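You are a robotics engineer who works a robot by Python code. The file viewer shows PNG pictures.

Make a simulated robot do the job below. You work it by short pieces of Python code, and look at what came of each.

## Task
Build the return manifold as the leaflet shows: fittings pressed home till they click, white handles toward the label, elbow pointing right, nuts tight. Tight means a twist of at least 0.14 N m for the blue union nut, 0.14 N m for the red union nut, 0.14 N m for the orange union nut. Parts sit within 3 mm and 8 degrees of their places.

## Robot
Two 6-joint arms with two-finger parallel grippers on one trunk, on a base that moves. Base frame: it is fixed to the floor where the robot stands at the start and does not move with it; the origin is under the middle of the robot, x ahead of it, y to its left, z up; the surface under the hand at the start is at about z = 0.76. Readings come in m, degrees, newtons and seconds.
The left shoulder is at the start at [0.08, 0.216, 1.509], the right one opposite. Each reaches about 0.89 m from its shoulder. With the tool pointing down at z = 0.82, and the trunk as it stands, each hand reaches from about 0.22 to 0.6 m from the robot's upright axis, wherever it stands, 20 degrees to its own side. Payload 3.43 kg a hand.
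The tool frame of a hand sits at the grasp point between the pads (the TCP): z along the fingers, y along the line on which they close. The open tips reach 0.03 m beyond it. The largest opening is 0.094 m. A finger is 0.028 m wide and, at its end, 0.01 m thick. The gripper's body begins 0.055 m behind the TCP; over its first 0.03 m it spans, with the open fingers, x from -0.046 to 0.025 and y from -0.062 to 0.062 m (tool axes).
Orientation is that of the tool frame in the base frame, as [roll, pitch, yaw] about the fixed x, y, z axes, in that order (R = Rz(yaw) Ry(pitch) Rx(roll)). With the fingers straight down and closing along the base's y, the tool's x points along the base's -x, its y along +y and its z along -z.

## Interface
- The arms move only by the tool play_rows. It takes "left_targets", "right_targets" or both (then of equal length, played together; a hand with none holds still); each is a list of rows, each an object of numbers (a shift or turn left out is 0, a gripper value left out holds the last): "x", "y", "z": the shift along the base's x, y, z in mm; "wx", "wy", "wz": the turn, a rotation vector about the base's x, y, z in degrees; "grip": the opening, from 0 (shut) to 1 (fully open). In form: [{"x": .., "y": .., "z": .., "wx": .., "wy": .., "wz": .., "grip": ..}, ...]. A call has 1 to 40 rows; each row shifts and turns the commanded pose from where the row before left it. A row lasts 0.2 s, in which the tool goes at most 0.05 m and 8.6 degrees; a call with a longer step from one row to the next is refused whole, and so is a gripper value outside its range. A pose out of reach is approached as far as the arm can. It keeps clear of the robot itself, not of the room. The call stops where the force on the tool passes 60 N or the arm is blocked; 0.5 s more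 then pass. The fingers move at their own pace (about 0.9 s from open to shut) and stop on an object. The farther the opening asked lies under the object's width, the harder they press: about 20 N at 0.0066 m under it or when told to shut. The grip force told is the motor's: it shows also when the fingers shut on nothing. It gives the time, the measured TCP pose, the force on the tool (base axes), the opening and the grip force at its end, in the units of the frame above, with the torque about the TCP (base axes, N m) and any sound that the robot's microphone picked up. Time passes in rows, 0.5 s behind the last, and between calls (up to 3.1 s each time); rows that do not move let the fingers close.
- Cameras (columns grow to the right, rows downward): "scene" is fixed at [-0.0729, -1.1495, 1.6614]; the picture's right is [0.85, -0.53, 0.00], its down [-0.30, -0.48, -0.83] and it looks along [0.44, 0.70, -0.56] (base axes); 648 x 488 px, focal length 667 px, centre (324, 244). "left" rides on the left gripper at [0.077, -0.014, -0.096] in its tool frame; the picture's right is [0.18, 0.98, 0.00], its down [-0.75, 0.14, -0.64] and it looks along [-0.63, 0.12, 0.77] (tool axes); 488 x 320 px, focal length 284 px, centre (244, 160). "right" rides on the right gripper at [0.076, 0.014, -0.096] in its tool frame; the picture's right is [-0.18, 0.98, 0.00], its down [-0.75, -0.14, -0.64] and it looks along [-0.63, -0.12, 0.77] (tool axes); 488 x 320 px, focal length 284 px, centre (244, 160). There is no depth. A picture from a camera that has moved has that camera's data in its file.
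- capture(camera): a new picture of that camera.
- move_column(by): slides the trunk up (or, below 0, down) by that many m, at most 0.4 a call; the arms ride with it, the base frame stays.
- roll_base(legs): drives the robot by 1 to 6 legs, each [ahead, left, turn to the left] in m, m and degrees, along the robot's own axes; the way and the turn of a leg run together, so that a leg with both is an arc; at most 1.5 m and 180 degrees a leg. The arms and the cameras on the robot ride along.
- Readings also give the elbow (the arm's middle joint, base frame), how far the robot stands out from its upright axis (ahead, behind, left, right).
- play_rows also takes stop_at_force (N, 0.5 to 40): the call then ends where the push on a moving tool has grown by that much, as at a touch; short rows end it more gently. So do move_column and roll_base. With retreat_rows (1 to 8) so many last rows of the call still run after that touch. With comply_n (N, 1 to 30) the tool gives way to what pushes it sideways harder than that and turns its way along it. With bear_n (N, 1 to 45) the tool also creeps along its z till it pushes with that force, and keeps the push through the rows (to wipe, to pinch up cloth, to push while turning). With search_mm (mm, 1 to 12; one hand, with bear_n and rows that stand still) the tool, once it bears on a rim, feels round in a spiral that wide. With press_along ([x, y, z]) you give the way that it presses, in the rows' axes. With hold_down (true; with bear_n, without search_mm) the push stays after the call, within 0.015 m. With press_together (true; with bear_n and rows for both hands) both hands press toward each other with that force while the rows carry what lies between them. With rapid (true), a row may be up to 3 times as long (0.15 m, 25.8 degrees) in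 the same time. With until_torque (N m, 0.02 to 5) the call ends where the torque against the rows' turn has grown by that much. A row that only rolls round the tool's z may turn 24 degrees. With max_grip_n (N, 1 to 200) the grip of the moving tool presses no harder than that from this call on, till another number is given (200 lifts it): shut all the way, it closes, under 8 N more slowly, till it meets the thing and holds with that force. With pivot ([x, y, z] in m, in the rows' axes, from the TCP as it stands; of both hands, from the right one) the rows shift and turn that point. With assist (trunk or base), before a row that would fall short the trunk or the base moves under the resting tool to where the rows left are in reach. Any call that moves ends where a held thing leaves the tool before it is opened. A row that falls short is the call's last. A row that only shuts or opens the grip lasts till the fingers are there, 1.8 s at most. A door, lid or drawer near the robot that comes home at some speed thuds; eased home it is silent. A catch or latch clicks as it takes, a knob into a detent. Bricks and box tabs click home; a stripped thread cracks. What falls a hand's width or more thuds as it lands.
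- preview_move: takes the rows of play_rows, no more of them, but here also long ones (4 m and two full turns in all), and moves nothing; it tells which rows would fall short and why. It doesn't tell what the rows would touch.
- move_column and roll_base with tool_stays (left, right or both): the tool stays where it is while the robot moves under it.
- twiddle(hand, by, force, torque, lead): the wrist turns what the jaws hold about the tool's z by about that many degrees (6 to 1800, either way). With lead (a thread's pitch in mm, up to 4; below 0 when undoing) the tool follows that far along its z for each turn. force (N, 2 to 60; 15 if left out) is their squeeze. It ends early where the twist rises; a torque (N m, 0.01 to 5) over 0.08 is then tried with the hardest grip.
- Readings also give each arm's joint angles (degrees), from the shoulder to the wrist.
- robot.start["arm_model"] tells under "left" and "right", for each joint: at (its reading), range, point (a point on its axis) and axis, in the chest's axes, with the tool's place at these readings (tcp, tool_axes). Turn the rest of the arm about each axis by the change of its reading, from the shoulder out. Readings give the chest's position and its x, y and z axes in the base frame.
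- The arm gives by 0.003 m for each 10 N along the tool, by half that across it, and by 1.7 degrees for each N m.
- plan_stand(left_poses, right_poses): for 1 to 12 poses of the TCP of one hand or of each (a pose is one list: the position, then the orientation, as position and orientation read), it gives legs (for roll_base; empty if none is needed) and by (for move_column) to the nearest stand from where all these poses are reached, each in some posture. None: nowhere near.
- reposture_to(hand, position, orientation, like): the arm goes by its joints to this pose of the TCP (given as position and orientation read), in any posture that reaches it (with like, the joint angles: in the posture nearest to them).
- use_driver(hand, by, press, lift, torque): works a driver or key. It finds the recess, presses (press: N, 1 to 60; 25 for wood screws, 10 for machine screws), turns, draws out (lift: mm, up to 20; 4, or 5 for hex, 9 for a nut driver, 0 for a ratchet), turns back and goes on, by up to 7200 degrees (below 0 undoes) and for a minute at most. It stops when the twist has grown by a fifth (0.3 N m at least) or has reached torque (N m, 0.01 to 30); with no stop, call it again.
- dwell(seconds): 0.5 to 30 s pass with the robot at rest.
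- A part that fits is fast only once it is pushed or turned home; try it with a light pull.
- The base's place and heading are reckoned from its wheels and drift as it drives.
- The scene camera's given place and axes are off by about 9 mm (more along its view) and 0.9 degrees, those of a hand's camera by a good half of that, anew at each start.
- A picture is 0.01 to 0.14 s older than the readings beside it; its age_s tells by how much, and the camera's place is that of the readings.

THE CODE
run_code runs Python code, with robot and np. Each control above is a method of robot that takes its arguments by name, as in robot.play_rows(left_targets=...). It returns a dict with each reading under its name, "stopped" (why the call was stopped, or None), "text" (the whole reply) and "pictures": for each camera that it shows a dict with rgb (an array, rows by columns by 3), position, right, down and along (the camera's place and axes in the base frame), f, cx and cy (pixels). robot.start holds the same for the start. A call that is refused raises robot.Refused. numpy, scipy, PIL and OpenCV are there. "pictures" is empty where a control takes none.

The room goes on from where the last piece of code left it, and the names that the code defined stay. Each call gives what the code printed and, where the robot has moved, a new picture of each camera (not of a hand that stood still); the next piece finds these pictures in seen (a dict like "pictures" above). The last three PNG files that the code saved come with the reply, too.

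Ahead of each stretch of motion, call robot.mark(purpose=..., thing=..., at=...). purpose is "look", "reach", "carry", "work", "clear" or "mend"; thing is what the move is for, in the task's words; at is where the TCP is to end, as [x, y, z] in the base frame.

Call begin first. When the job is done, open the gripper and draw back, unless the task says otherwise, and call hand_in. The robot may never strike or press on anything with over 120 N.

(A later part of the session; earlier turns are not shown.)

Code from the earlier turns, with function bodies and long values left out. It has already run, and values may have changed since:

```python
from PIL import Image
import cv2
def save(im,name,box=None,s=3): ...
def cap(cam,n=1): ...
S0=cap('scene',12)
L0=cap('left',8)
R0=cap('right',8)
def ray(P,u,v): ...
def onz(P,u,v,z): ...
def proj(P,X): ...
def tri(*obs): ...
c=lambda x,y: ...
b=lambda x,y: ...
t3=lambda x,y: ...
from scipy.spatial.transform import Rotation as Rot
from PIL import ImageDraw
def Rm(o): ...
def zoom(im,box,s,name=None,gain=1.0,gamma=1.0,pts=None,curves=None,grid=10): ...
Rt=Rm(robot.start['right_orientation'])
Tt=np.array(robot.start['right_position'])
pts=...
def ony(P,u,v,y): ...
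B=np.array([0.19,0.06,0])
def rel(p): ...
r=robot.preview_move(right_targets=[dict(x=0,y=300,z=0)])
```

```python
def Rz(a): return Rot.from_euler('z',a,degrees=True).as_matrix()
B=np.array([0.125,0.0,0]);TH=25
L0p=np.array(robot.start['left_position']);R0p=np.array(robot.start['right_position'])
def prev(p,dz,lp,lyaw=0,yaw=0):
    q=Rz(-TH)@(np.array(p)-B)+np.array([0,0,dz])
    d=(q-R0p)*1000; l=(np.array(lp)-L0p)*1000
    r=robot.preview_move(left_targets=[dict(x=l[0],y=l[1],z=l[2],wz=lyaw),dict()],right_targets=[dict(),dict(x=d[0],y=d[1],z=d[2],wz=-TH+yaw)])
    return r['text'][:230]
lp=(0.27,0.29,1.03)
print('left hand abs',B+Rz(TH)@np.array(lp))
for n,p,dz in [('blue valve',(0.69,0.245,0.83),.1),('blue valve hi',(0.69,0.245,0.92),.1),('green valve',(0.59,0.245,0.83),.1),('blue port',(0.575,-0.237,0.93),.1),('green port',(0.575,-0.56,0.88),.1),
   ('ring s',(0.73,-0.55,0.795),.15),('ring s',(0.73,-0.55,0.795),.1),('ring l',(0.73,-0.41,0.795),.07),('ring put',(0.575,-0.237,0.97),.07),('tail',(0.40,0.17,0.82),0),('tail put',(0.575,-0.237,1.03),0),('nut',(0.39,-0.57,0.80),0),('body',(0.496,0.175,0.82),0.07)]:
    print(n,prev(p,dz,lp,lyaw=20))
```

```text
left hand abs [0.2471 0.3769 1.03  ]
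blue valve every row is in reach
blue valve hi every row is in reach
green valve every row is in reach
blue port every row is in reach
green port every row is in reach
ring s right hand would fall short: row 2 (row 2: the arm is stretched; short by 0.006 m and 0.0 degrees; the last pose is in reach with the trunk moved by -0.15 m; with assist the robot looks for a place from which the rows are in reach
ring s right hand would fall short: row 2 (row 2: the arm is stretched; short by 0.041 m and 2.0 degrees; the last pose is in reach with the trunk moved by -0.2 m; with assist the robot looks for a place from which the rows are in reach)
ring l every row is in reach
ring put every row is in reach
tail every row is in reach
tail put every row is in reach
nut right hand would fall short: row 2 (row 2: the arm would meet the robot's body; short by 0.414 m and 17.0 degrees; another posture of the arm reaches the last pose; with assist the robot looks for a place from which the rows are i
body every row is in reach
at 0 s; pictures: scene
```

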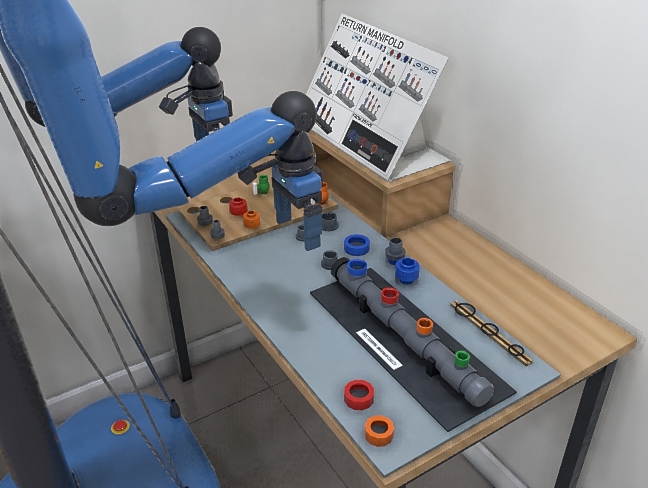

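```python
B=np.array([0.125,0.0,0]);TH=22
lp=(0.293,0.26,1.04)
def prev2(ps,dz,yaws=None):
    l=(np.array(lp)-L0p)*1000
    Lr=[dict(x=l[0],y=l[1],z=l[2])];Rr=[dict()]
    cur=R0p.copy();cy=0
    for i,p in enumerate(ps):
        q=Rz(-TH)@(np.array(p)-B)+np.array([0,0,dz]);d=(q-cur)*1000;cur=q
        y=-TH+(yaws[i] if yaws else 0)
        Rr.append(dict(x=d[0],y=d[1],z=d[2],wz=y-cy));cy=y;Lr.append(dict())
    return robot.preview_move(left_targets=Lr,right_targets=Rr)['text'][:260]
print(prev2([(0.575,-0.35,1.0),(0.39,-0.57,0.88),(0.39,-0.57,0.80),(0.39,-0.57,0.9),(0.575,-0.46,1.0)],0))
print(prev2([(0.6,0,0.93),(0.69,0.245,0.9),(0.69,0.245,0.82),(0.69,0.245,0.93),(0.575,-0.237,0.94),(0.575,-0.56,0.93),(0.575,-0.56,0.87)],0.1))
print(prev2([(0.575,-0.237,1.02),(0.40,0.17,0.9),(0.40,0.17,0.81),(0.40,0.17,0.9),(0.5,-0.1,1.03),(0.575,-0.237,1.04)],0.0))
for y in (90,-90):
  print(prev2([(0.575,-0.237,0.9),(0.73,-0.55,0.85),(0.73,-0.55,0.795)],0.17,[y,y,y]))
  print(prev2([(0.575,-0.237,0.97),(0.575,-0.46,0.97)],0.05,[y,y]))
```

```text
every row is in reach
right hand would fall short: row 4 (row 4: the arm is stretched; short by 0.02 m and 0.0 degrees; another posture of the arm reaches the last pose; with assist the robot looks for a place from which the rows are in reach)
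every row is in reach
right hand would fall short: row 2, 3 (row 2: joint 5 at its end (1 is at the shoulder); short by 0.075 m and 29.0 degrees; another posture of the arm reaches the last pose; with assist the robot looks for a place from which the rows are in reach)
every row is in reach
right hand would fall short: row 2, 3 (row 2: joint 5 at its end (1 is at the shoulder); short by 0.079 m and 48.0 degrees; another posture of the arm reaches the last pose; with assist the robot looks for a place from which the rows are in reach)
every row is in reach
at 0 s; pictures: scene
```

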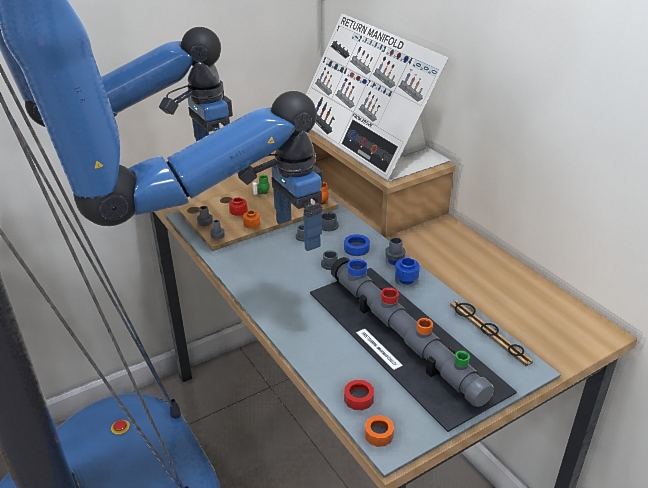

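```python
B=np.array([0.125,0.0,0]);TH=25
lp=(0.31,0.245,1.04);print(B+Rz(TH)@np.array(lp))
print(prev2([(0.575,-0.35,1.0),(0.39,-0.57,0.88),(0.39,-0.57,0.80),(0.39,-0.57,0.9),(0.575,-0.46,1.0)],0))
for dz in (0.1,0.12):
  print(prev2([(0.6,0,0.93),(0.69,0.245,0.9),(0.69,0.245,0.83),(0.69,0.245,0.93),(0.575,-0.237,0.93),(0.575,-0.56,0.93),(0.575,-0.56,0.87)],dz))
print(prev2([(0.575,-0.237,1.02),(0.40,0.17,0.9),(0.40,0.17,0.81),(0.40,0.17,0.9),(0.5,-0.1,1.03),(0.575,-0.237,1.04)],0.0))
for y in (90,-90):
  print(prev2([(0.73,-0.4,0.85),(0.73,-0.55,0.85),(0.73,-0.55,0.795)],0.18,[y,y,y]))
```

```text
[0.3024 0.3531 1.04  ]
every row is in reach
every row is in reach
right hand would fall short: row 2, 6, 7 (row 2: joint 5 at its end (1 is at the shoulder); short by 0.008 m and 3.0 degrees; another posture of the arm reaches the last pose; with assist the robot looks for a place from which the rows are in reach)
every row is in reach
every row is in reach
every row is in reach
at 0 s; pictures: scene
```

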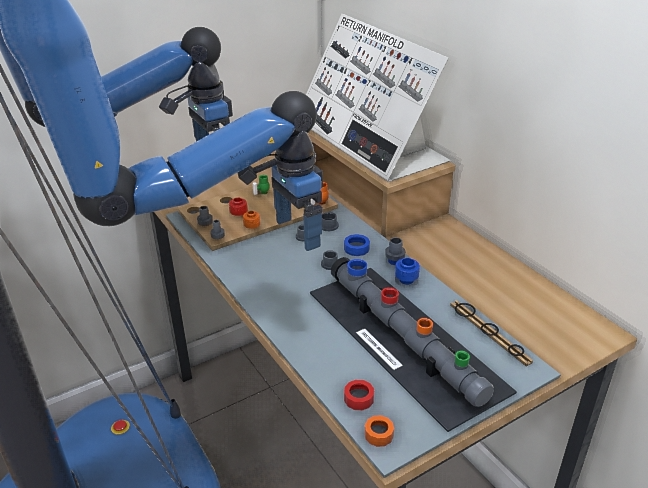

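```python
import pickle,os
class St: pass
G=St(); G.p=np.array([0.4205,-0.2475,1.0066]); G.R=Rm([180,0,180]); G.grip=1.0; G.last=robot.start
VIEWS={}
def brief(r,h='right'):
    keys=[k for k in r if k not in('text','pictures') and not k.startswith('left' if h=='right' else 'right') and k not in('stands out','chest axes','right_elbow','robot x, y, heading','trunk travel left (down, up)')]
    print(' | '.join(f"{k.replace(h+'_','')}={r[k]}" for k in keys))
def Ryaw(y): return Rz(y)@Rm([180,0,180])
def curve(pts,blend=0.03):
    pts=[np.array(p,float) for p in pts]; out=[pts[0]]
    for i in range(1,len(pts)-1):
        a,b_,c_=pts[i-1],pts[i],pts[i+1]
        la,lc=np.linalg.norm(b_-a),np.linalg.norm(c_-b_)
        bl=blend[i-1] if hasattr(blend,'__len__') else blend
        s=b_+(a-b_)/max(la,1e-9)*min(bl,la*.5); e=b_+(c_-b_)/max(lc,1e-9)*min(bl,lc*.5)
        for t in np.linspace(0,1,12): out.append((1-t)**2*s+2*t*(1-t)*b_+t*t*e)
    out.append(pts[-1]); return np.array(out)
def mkrows(p0,R0_,wps,R1=None,grip=None,g0=1.0,v=0.04,blend=0.03,nmin=2,gspan=(0,1),rspan=(0,1)):
    C=curve([p0]+list(wps),blend); s=np.r_[0,np.cumsum(np.linalg.norm(np.diff(C,axis=0),axis=1))]
    rv=np.zeros(3) if R1 is None else Rot.from_matrix(R1@R0_.T).as_rotvec(degrees=True)
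    n=nmin
    while True:
        w=np.array([min(1,(i+0.7)/2.7,(n-i-0.3)/2.7) for i in range(n)]); w/=w.sum()
        if w.max()*s[-1]<=v and w.max()*np.linalg.norm(rv)/(rspan[1]-rspan[0])<=8.0: break
        n+=1
    u=np.r_[0,np.cumsum(w)]
    P=np.stack([np.interp(u*s[-1],s,C[:,k]) for k in range(3)],1) if s[-1]>1e-9 else np.tile(p0,(n+1,1))
    ur=np.clip((u-rspan[0])/(rspan[1]-rspan[0]),0,1)
    rows=[]
    for i in range(n):
        d=(P[i+1]-P[i])*1000; a=rv*(ur[i+1]-ur[i])
        row=dict(x=float(d[0]),y=float(d[1]),z=float(d[2]),wx=float(a[0]),wy=float(a[1]),wz=float(a[2]))
        if grip is not None and u[i+1]>=gspan[0]: row['grip']=float(grip)
        rows.append(row)
    return rows
def play(rows,show=True,**kw):
    r=robot.play_rows(right_targets=rows,**kw); G.last=r
    for q in rows:
        G.p=G.p+np.array([q.get(k,0) for k in 'xyz'])/1000
        G.R=Rot.from_rotvec([q.get(k,0) for k in('wx','wy','wz')],degrees=True).as_matrix()@G.R
        if 'grip' in q: G.grip=q['grip']
    if show: brief(r); print('   cmd',G.p)
    return r
def go(*wps,yaw=None,R=None,open_=None,v=0.04,blend=0.03,gspan=(0,1),rspan=(0,1),nmin=2,**kw):
    if yaw is not None: R=Ryaw(yaw)
    rows=mkrows(G.p,G.R,wps,R,None if open_ is None else min(1,open_/0.094),G.grip,v,blend,nmin,gspan,rspan)
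    return play(rows,**kw)
def view(name,n=4):
    P=cap('right',n); r=G.last
    P['tcp']=np.array(r['right_position']);P['ori']=np.array(r['right_orientation']);P['cmd']=G.p.copy();P['cmdR']=G.R.copy();P['open']=r['right_opening']
    P['joints']=r['right_joint angles'];P['chest']=r['chest position']
    VIEWS[name]=P
    with open('views.pkl','wb') as f: pickle.dump(VIEWS,f)
    return P
R0.update(tcp=np.array(robot.start['right_position']),ori=np.array(robot.start['right_orientation']),cmd=G.p.copy(),cmdR=G.R.copy(),open=0.094);VIEWS['start']=R0
robot.mark(purpose='clear',thing='idle left hand, out of the way of the parts tray',at=[0.31,0.245,1.04])
lrows=mkrows(L0p,np.eye(3),[(0.31,0.245,1.04)],v=0.04)
n=len(lrows); w=np.array([abs(q['y']) for q in lrows]);w/=w.sum()
rrows=[dict(wz=float(-25*a)) for a in w]
r=play(rrows,left_targets=lrows); print(r['text'])
P=view('turn25')
```

```text
stopped=None | clock=2.0 | position=[0.4214, -0.2478, 1.0066] | orientation=[180.0, -0.1, 155.1] | force=[0.3, -0.6, -0.2] | ft_torque=[0.01, 0.01, -0.03] | opening=0.094 | grip_force=0.0 | joint angles=[5.4, -1.2, 0.0, 109.9, 0.1, -108.8, 19.7] | right joints allow a turn about the tool's z of=[150.0, -190.0] | chest position=[-0.0004, 0.0001, 1.5072]
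   cmd [ 0.4205 -0.2475  1.0066]
clock: 2.0
left_position: [0.3098, 0.2445, 1.0405]
left_orientation: [-179.8, 0.0, 180.0]
left_force: [0.1, 0.0, -0.2]
left_ft_torque: [0.0, -0.03, 0.0]
left_opening: 0.0941
left_grip_force: 0.0
left_joint angles: [7.4, -17.5, 0.0, 131.2, 0.3, -113.6, -7.3]
left_elbow: [0.0082, 0.2033, 1.1511]
right_position: [0.4214, -0.2478, 1.0066]
right_orientation: [180.0, -0.1, 155.1]
right_force: [0.3, -0.6, -0.2]
right_ft_torque: [0.01, 0.01, -0.03]
right_opening: 0.094
right_grip_force: 0.0
right_joint angles: [5.4, -1.2, 0.0, 109.9, 0.1, -108.8, 19.7]
right_elbow: [0.1084, -0.2194, 1.1458]
left joints allow a turn about the tool's z of: [160.0, -180.0]
right joints allow a turn about the tool's z of: [150.0, -190.0]
trunk travel left (down, up): [-0.84, 0.0]
robot x, y, heading: [-0.0041, -0.0009, 0.0]
stands out: [0.469, 0.332, 0.307, 0.31]
chest position: [-0.0004, 0.0001, 1.5072]
chest axes: [[1.0, 0.0, -0.0002], [0.0, 1.0, 0.0], [0.0002, 0.0, 1.0]]
at 2 s; pictures: scene, right, left
```

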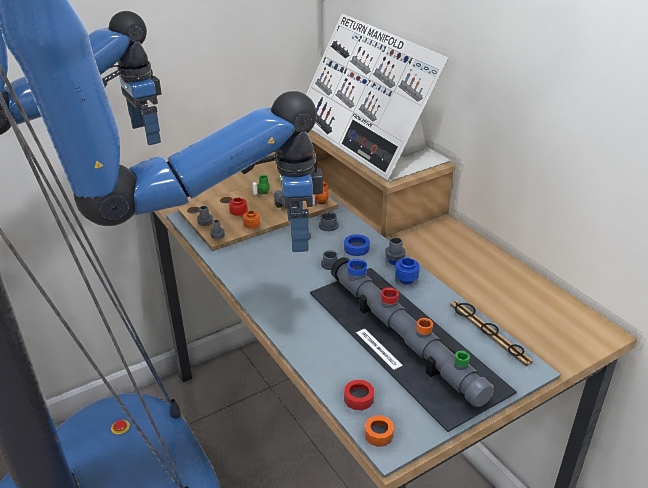

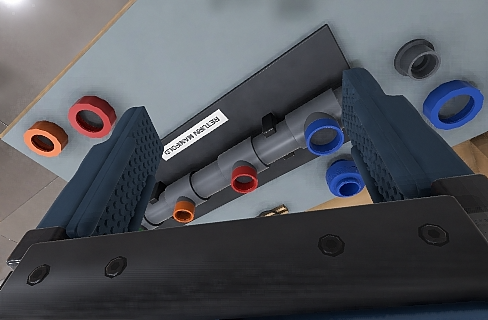

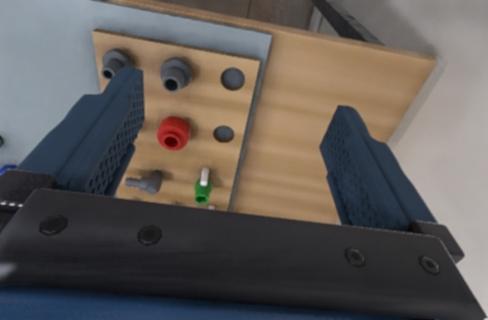

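```python
def camtool(P):
    Rt=Rm(P['ori']); return Rt.T@(P['position']-P['tcp']),Rt.T@np.stack([P['right'],P['down'],P['along']],1)
for k,P in VIEWS.items(): print(k,camtool(P)[0],camtool(P)[1].T.ravel())
S1=cap('scene',6)
robot.mark(purpose='reach',thing='green valve (step up to the table)',at=[0.61,-0.046,1.007])
r=robot.roll_base(legs=[[0.123,-0.027,25]]); G.last=r; print(r['text'])
```

```text
start [ 0.0776  0.0154 -0.0968] [-0.1841  0.9829 -0.0003 -0.7533 -0.1413 -0.6422 -0.6314 -0.1181  0.7664]
turn25 [ 0.0788  0.0149 -0.0975] [-0.1873  0.9823 -0.0009 -0.7536 -0.1443 -0.6412 -0.6301 -0.1195  0.7673]
clock: 4.2
left_position: [0.3069, 0.3524, 1.0398]
left_orientation: [-179.8, 0.0, -155.1]
left_force: [0.2, 0.3, 0.4]
left_ft_torque: [0.01, -0.01, 0.01]
left_opening: 0.0941
left_grip_force: 0.1
left_joint angles: [7.2, -17.5, 0.0, 131.3, 0.1, -113.6, -7.2]
left_elbow: [0.0461, 0.1875, 1.1532]
right_position: [0.6141, -0.0474, 1.0076]
right_orientation: [-180.0, -0.2, 179.9]
right_force: [0.0, -0.2, -0.2]
right_ft_torque: [0.01, 0.0, -0.03]
right_opening: 0.094
right_grip_force: 0.2
right_joint angles: [5.4, -1.2, 0.0, 110.0, 0.1, -108.9, 19.6]
right_elbow: [0.3193, -0.1525, 1.1458]
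trunk travel left (down, up): [-0.84, 0.0]
robot x, y, heading: [0.124, 0.0017, 24.6]
stands out: [0.47, 0.407, 0.352, 0.356]
chest position: [0.128, 0.0007, 1.5087]
chest axes: [[0.9074, 0.4203, -0.0014], [-0.4203, 0.9074, 0.0], [0.0013, 0.0006, 1.0]]
at 4 s; pictures: scene, right, left
```

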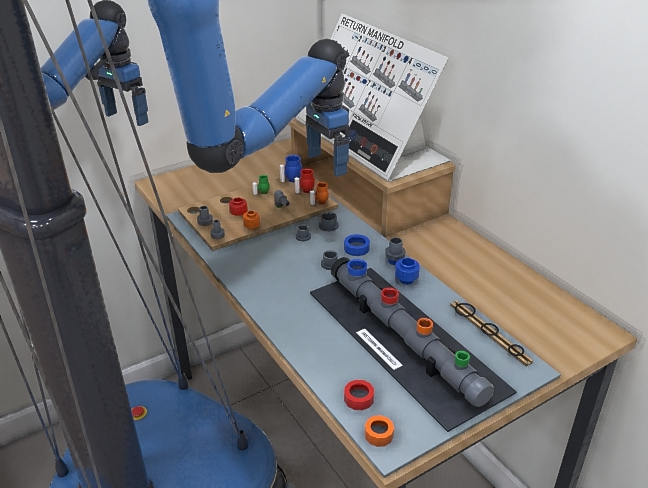

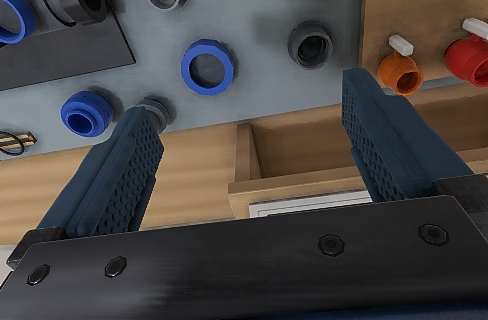

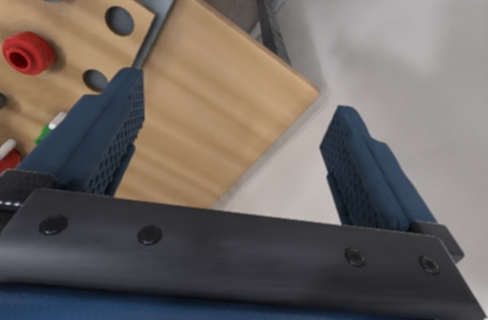

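```python
G.p=np.array(G.last['right_position']);G.R=Rm(G.last['right_orientation'])
P=view('stand'); print(camtool(P)[0],camtool(P)[1].T.ravel())
S2=cap('scene',8)
zoom(S2['rgb'],(180,140,430,295),6,'a.png',grid=20)
zoom(P['rgb'],(0,0,488,220),3,'b.png',grid=20)
zoom(VIEWS['turn25']['rgb'],(0,0,488,240),3,'c.png',grid=20)
```

```text
[ 0.0777  0.0157 -0.0951] [-0.1842  0.9829 -0.0007 -0.7543 -0.1418 -0.641  -0.6302 -0.1175  0.7675]
at 4 s; pictures: a.png, b.png, c.png
```

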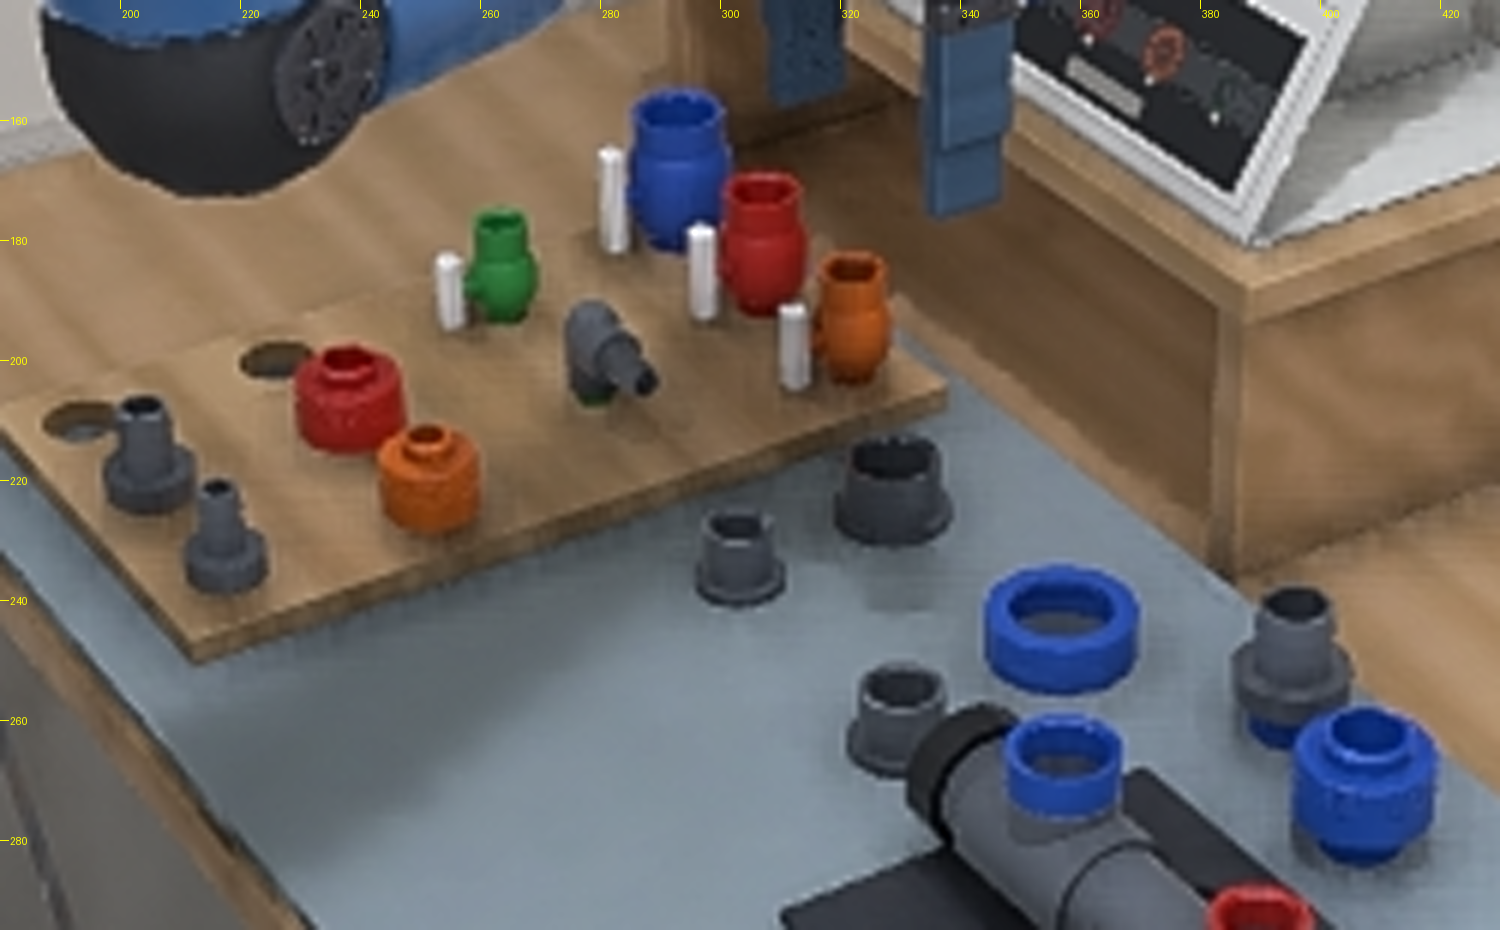

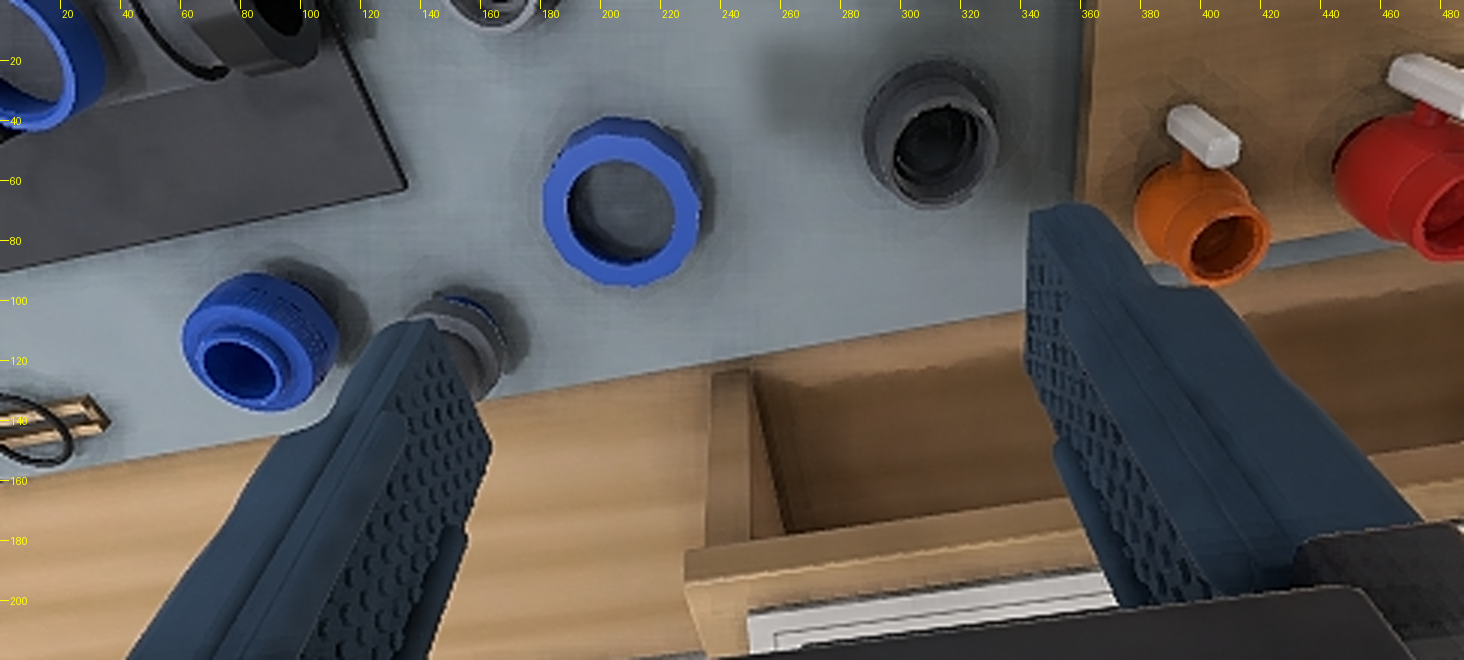

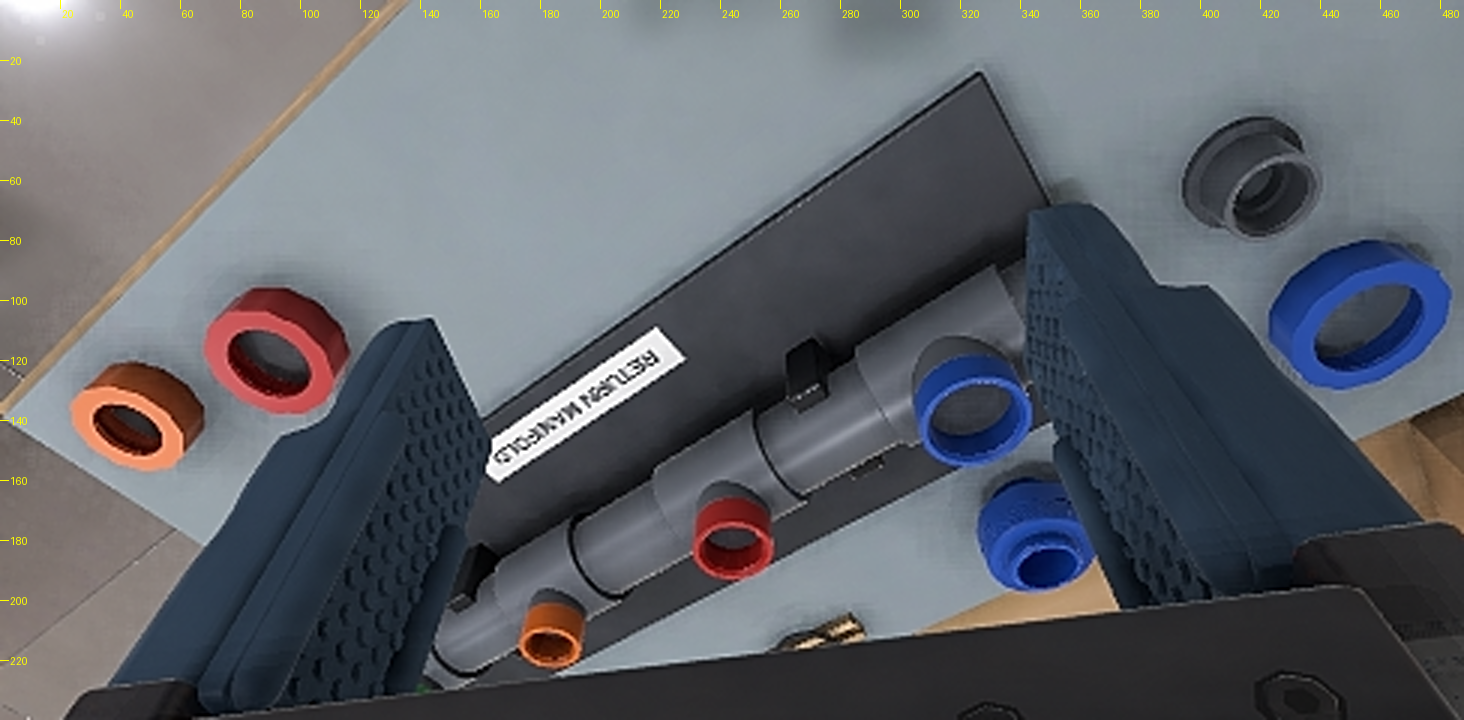

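```python
robot.mark(purpose='reach',thing='green valve',at=[0.595,0.24,0.83])
go((0.598,0.12,1.0),yaw=0); view('mid')
go((0.59,0.24,0.995),open_=0.06); view('aboveG')
r=robot.move_column(by=-0.085); G.last=r; brief(r); G.p[2]-=0.085; view('hoverG')
for k,f in (('mid','a.png'),('aboveG','b.png'),('hoverG','c.png')):
    zoom(VIEWS[k]['rgb'],(0,0,488,240),3,f,grid=20); print(k,camtool(VIEWS[k])[0])
```

```text
stopped=None | clock=6.0 | position=[0.5969, 0.1192, 0.9978] | orientation=[-179.9, -0.1, 179.9] | force=[-0.1, 0.4, 0.1] | ft_torque=[-0.02, -0.02, 0.01] | opening=0.094 | grip_force=0.1 | joint angles=[-17.8, 10.0, 0.0, 94.9, 0.1, -105.0, 42.7] | right joints allow a turn about the tool's z of=[130.0, -210.0] | chest position=[0.1262, 0.0002, 1.5073]
   cmd [0.598 0.12  1.   ]
stopped=None | clock=7.6 | position=[0.5891, 0.2381, 0.9949] | orientation=[-179.9, -0.2, 179.9] | force=[0.1, 0.1, -0.4] | ft_torque=[-0.01, -0.01, 0.01] | opening=0.0601 | grip_force=0.0 | joint angles=[-28.5, 24.1, 0.0, 74.0, 0.0, -98.3, 53.4] | right joints allow a turn about the tool's z of=[110.0, -220.0] | chest position=[0.1262, -0.0, 1.5073]
   cmd [0.59  0.24  0.995]
stopped=None | clock=9.2 | position=[0.5892, 0.2392, 0.9114] | orientation=[-180.0, -0.1, 179.9] | force=[0.4, -0.8, -0.6] | ft_torque=[0.01, 0.0, 0.02] | opening=0.0601 | grip_force=0.1 | joint angles=[-28.4, 24.0, 0.0, 74.2, 0.1, -98.3, 53.4] | chest position=[0.1261, -0.0002, 1.4232]
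mid [ 0.0779  0.0153 -0.0986]
aboveG [ 0.0764  0.0176 -0.0979]
hoverG [ 0.077   0.0154 -0.0962]
at 9 s; pictures: scene, right, left, a.png, b.png, c.png
```

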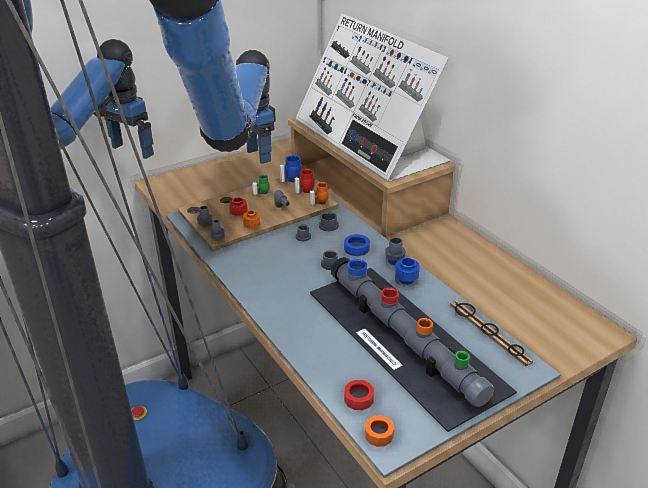

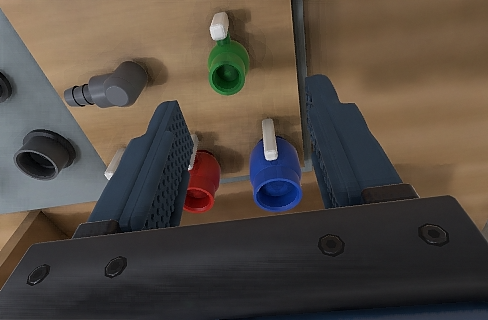

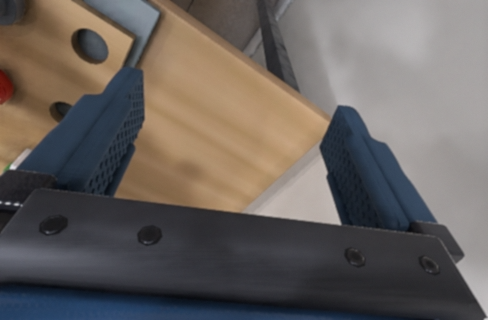

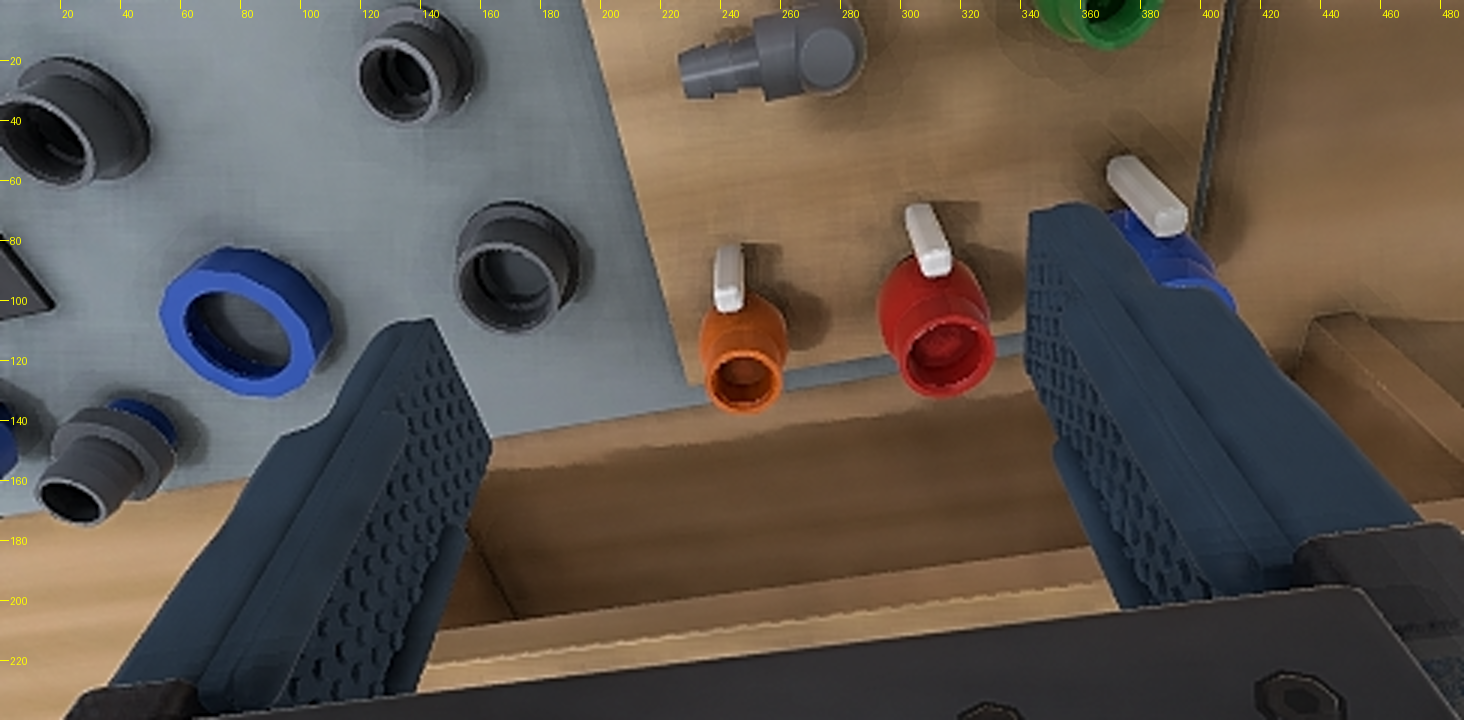

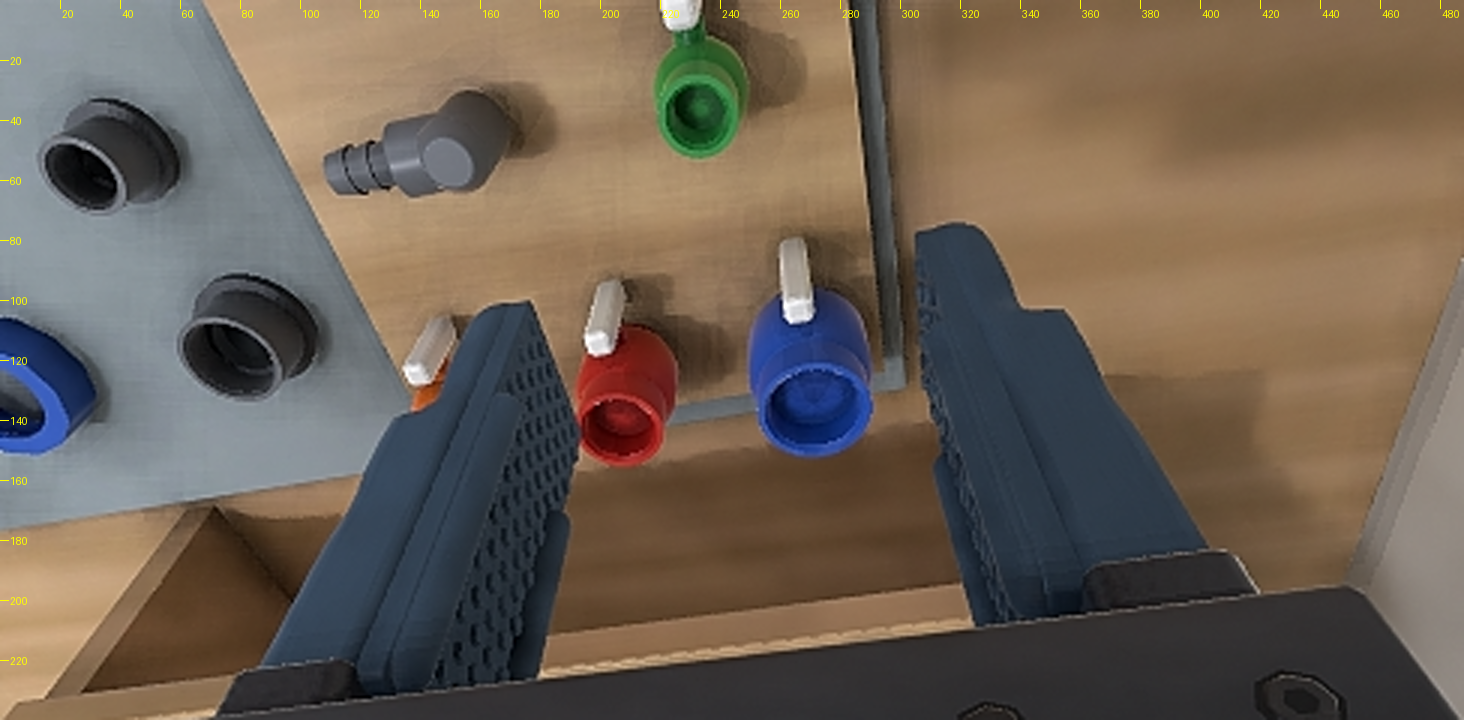

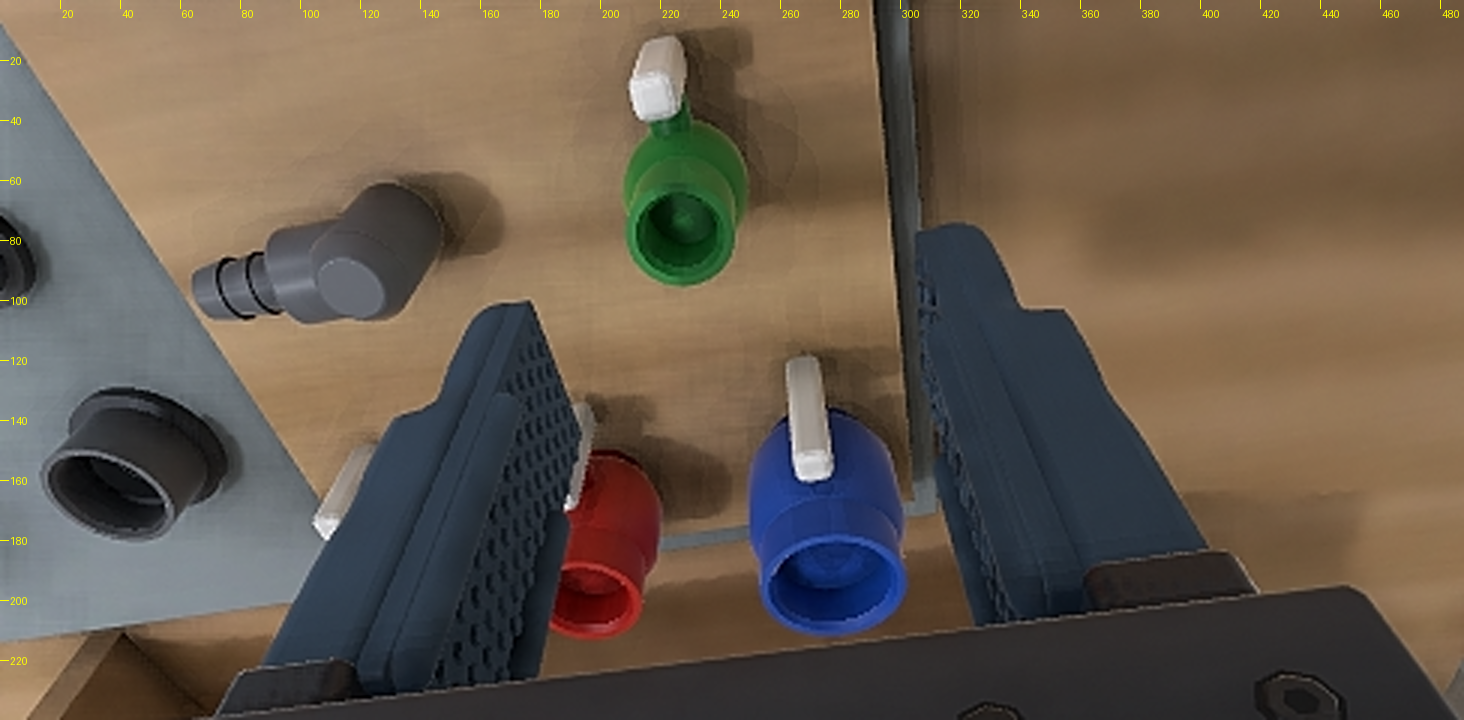

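```python
from scipy.optimize import least_squares
from scipy.ndimage import map_coordinates, gaussian_filter
for k,P in VIEWS.items():
    Rt=P['cmdR']; print(k,'tcp-cmd',(P['tcp']-P['cmd'])*1000,'cam-cmd',(P['position']-P['cmd']-Rt@np.array([0.076,0.014,-0.096]))*1000,P['along'],P['right'])
OBS={'start':dict(pB=(822,473),pR=(550,514),c1=(932,171),bB=(817,618),nR=(80,126),eO=(1432,338),eB=(1410,470),c2=(951,482),l1=(548,271),l2=(561,315),l3=(305,361)),
'turn25':dict(pB=(973,421),pR=(733,548),c1=(980,71),bB=(1047,567),nR=(268,361),eR=(1275,197),nB=(1370,325),l1=(657,327),l2=(686,358),l3=(499,483)),
'stand':dict(nB=(621,211),eB=(937,157),vO=(1225,248),bB=(241,370),c2=(407,188)),
'mid':dict(eO=(398,80),eB=(510,287),vO=(743,381),vR=(947,357),nB=(238,334),c2=(55,309),eR=(45,145)),
'aboveG':dict(vG=(699,113),vB=(815,410),vR=(622,429),eO=(83,174),eB=(229,357)),
'hoverG':dict(vG=(682,236),vB=(833,584),eB=(108,494),vR=(592,600))}
PT={}
for n in sorted({n for o in OBS.values() for n in o}):
    ob=[(VIEWS[v],*t3(*o[n])) for v,o in OBS.items() if n in o]
    X,e=tri(*ob);PT[n]=X;print(n,X,e)
```

```text
start tcp-cmd [ 1.  -0.2  0.2] cam-cmd [-0.6  1.   1. ] [ 0.6314 -0.1168 -0.7666] [0.1841 0.9829 0.002 ]
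turn25 tcp-cmd [ 0.9 -0.3  0. ] cam-cmd [-1.2373  1.4927  1.6   ] [ 0.52   -0.3731 -0.7684] [0.5835 0.8121 0.0006]
stand tcp-cmd [0. 0. 0.] cam-cmd [-1.6601  1.668  -0.8647] [ 0.6273 -0.1186 -0.7697] [0.1859 0.9826 0.0001]
mid tcp-cmd [-1.1 -0.8 -2.2] cam-cmd [-2.8  0.8  0.5] [ 0.6298 -0.12   -0.7674] [ 0.1859  0.9826 -0.001 ]
aboveG tcp-cmd [-0.9 -1.9 -0.1] cam-cmd [-0.9  2.   2. ] [ 0.6279 -0.1225 -0.7686] [ 0.1863  0.9825 -0.0044]
hoverG tcp-cmd [-0.8 -0.8  1.4] cam-cmd [-1.6  0.7  1.7] [ 0.6296 -0.1185 -0.7678] [0.1862 0.9825 0.0012]
bB [ 0.6755 -0.25    0.8217] [0.0022, 0.0017, 0.0012]
c1 [ 0.4788 -0.1769  0.7679] [0.0002, 0.0002]
c2 [ 0.6355 -0.1759  0.7776] [0.0016, 0.0019, 0.0018]
eB [0.6506 0.0244 0.8008] [0.0066, 0.005, 0.0018, 0.0016, 0.0009]
eO [0.5749 0.0149 0.8006] [0.0024, 0.0016, 0.0015]
eR [ 0.5705 -0.1114  0.8012] [0.0024, 0.0024]
l1 [ 0.4904 -0.3382  0.7716] [0.0003, 0.0003]
l2 [ 0.5167 -0.3427  0.7597] [0.0004, 0.0004]
l3 [ 0.5199 -0.4707  0.7574] [0.0006, 0.0006]
nB [ 0.652  -0.0929  0.7964] [0.0024, 0.0023, 0.0018]
nR [ 0.4003 -0.4878  0.7771] [0.0001, 0.0001]
pB [ 0.5581 -0.2366  0.8479] [0.0005, 0.0005]
pR [ 0.5643 -0.3501  0.8417] [0.0005, 0.0005]
vB [0.6924 0.2506 0.8408] [0.0007, 0.0007]
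vG [0.5866 0.2305 0.8332] [0.0006, 0.0006]
vO [0.6871 0.1067 0.8361] [0.0005, 0.0005]
vR [0.6905 0.1794 0.8369] [0.0002, 0.0002, 0.0004]
at 9 s; pictures: none, as the robot has not moved
```

```python
zoom(VIEWS['hoverG']['rgb'],(150,60,340,180),7,'a.png',gain=1.6,gamma=0.7)
zoom(VIEWS['hoverG']['rgb'],(195,5,260,105),12,'b.png',gain=1.3,gamma=0.8)
# straightness check of the gripper body's edge (lens distortion)
im=VIEWS['stand']['rgb'].astype(float).sum(2)
us=np.arange(190,335,10);vs=[]
for u in us:
    v0=int(243-(u-35)*(243-196)/(445-35));pr=im[v0-6:v0+7,u];g=np.abs(np.diff(pr));k=g.argmax();w=g[k-1:k+2];vs.append(v0-6+k+1+(w[2]-w[0])/w.sum())
print(np.array(vs)-np.polyval(np.polyfit(us,vs,1),us))
im=VIEWS['start']['rgb'].astype(float).sum(2)
us=np.arange(5,305,15);vs=[]
for u in us:
    v0=int(round(117.5-(u)*(117.5-57)/(310)));pr=im[v0-5:v0+5,u];g=-(np.diff(pr));k=g.argmax();w=np.maximum(g[k-1:k+2],0);vs.append(v0-5+k+1+(w[2]-w[0])/w.sum())
print(np.array(vs)-np.polyval(np.polyfit(us,vs,1),us))
```

```text
[-0.5478 -0.2953  0.1008  0.3186  0.6589  0.1082  0.3391  0.703  -1.0682 -0.5513 -0.0578  0.3121  0.2329 -0.4071  0.154 ]
[ 0.0793  0.0171 -0.0451 -0.1073 -0.0233 -0.072  -0.0289 -0.0151  0.0704  0.0833 -0.0135 -0.0138  0.0901  0.0745  0.0352 -0.0185  0.0074  0.0222
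 -0.04   -0.1022]
at 9 s; pictures: a.png, b.png
```

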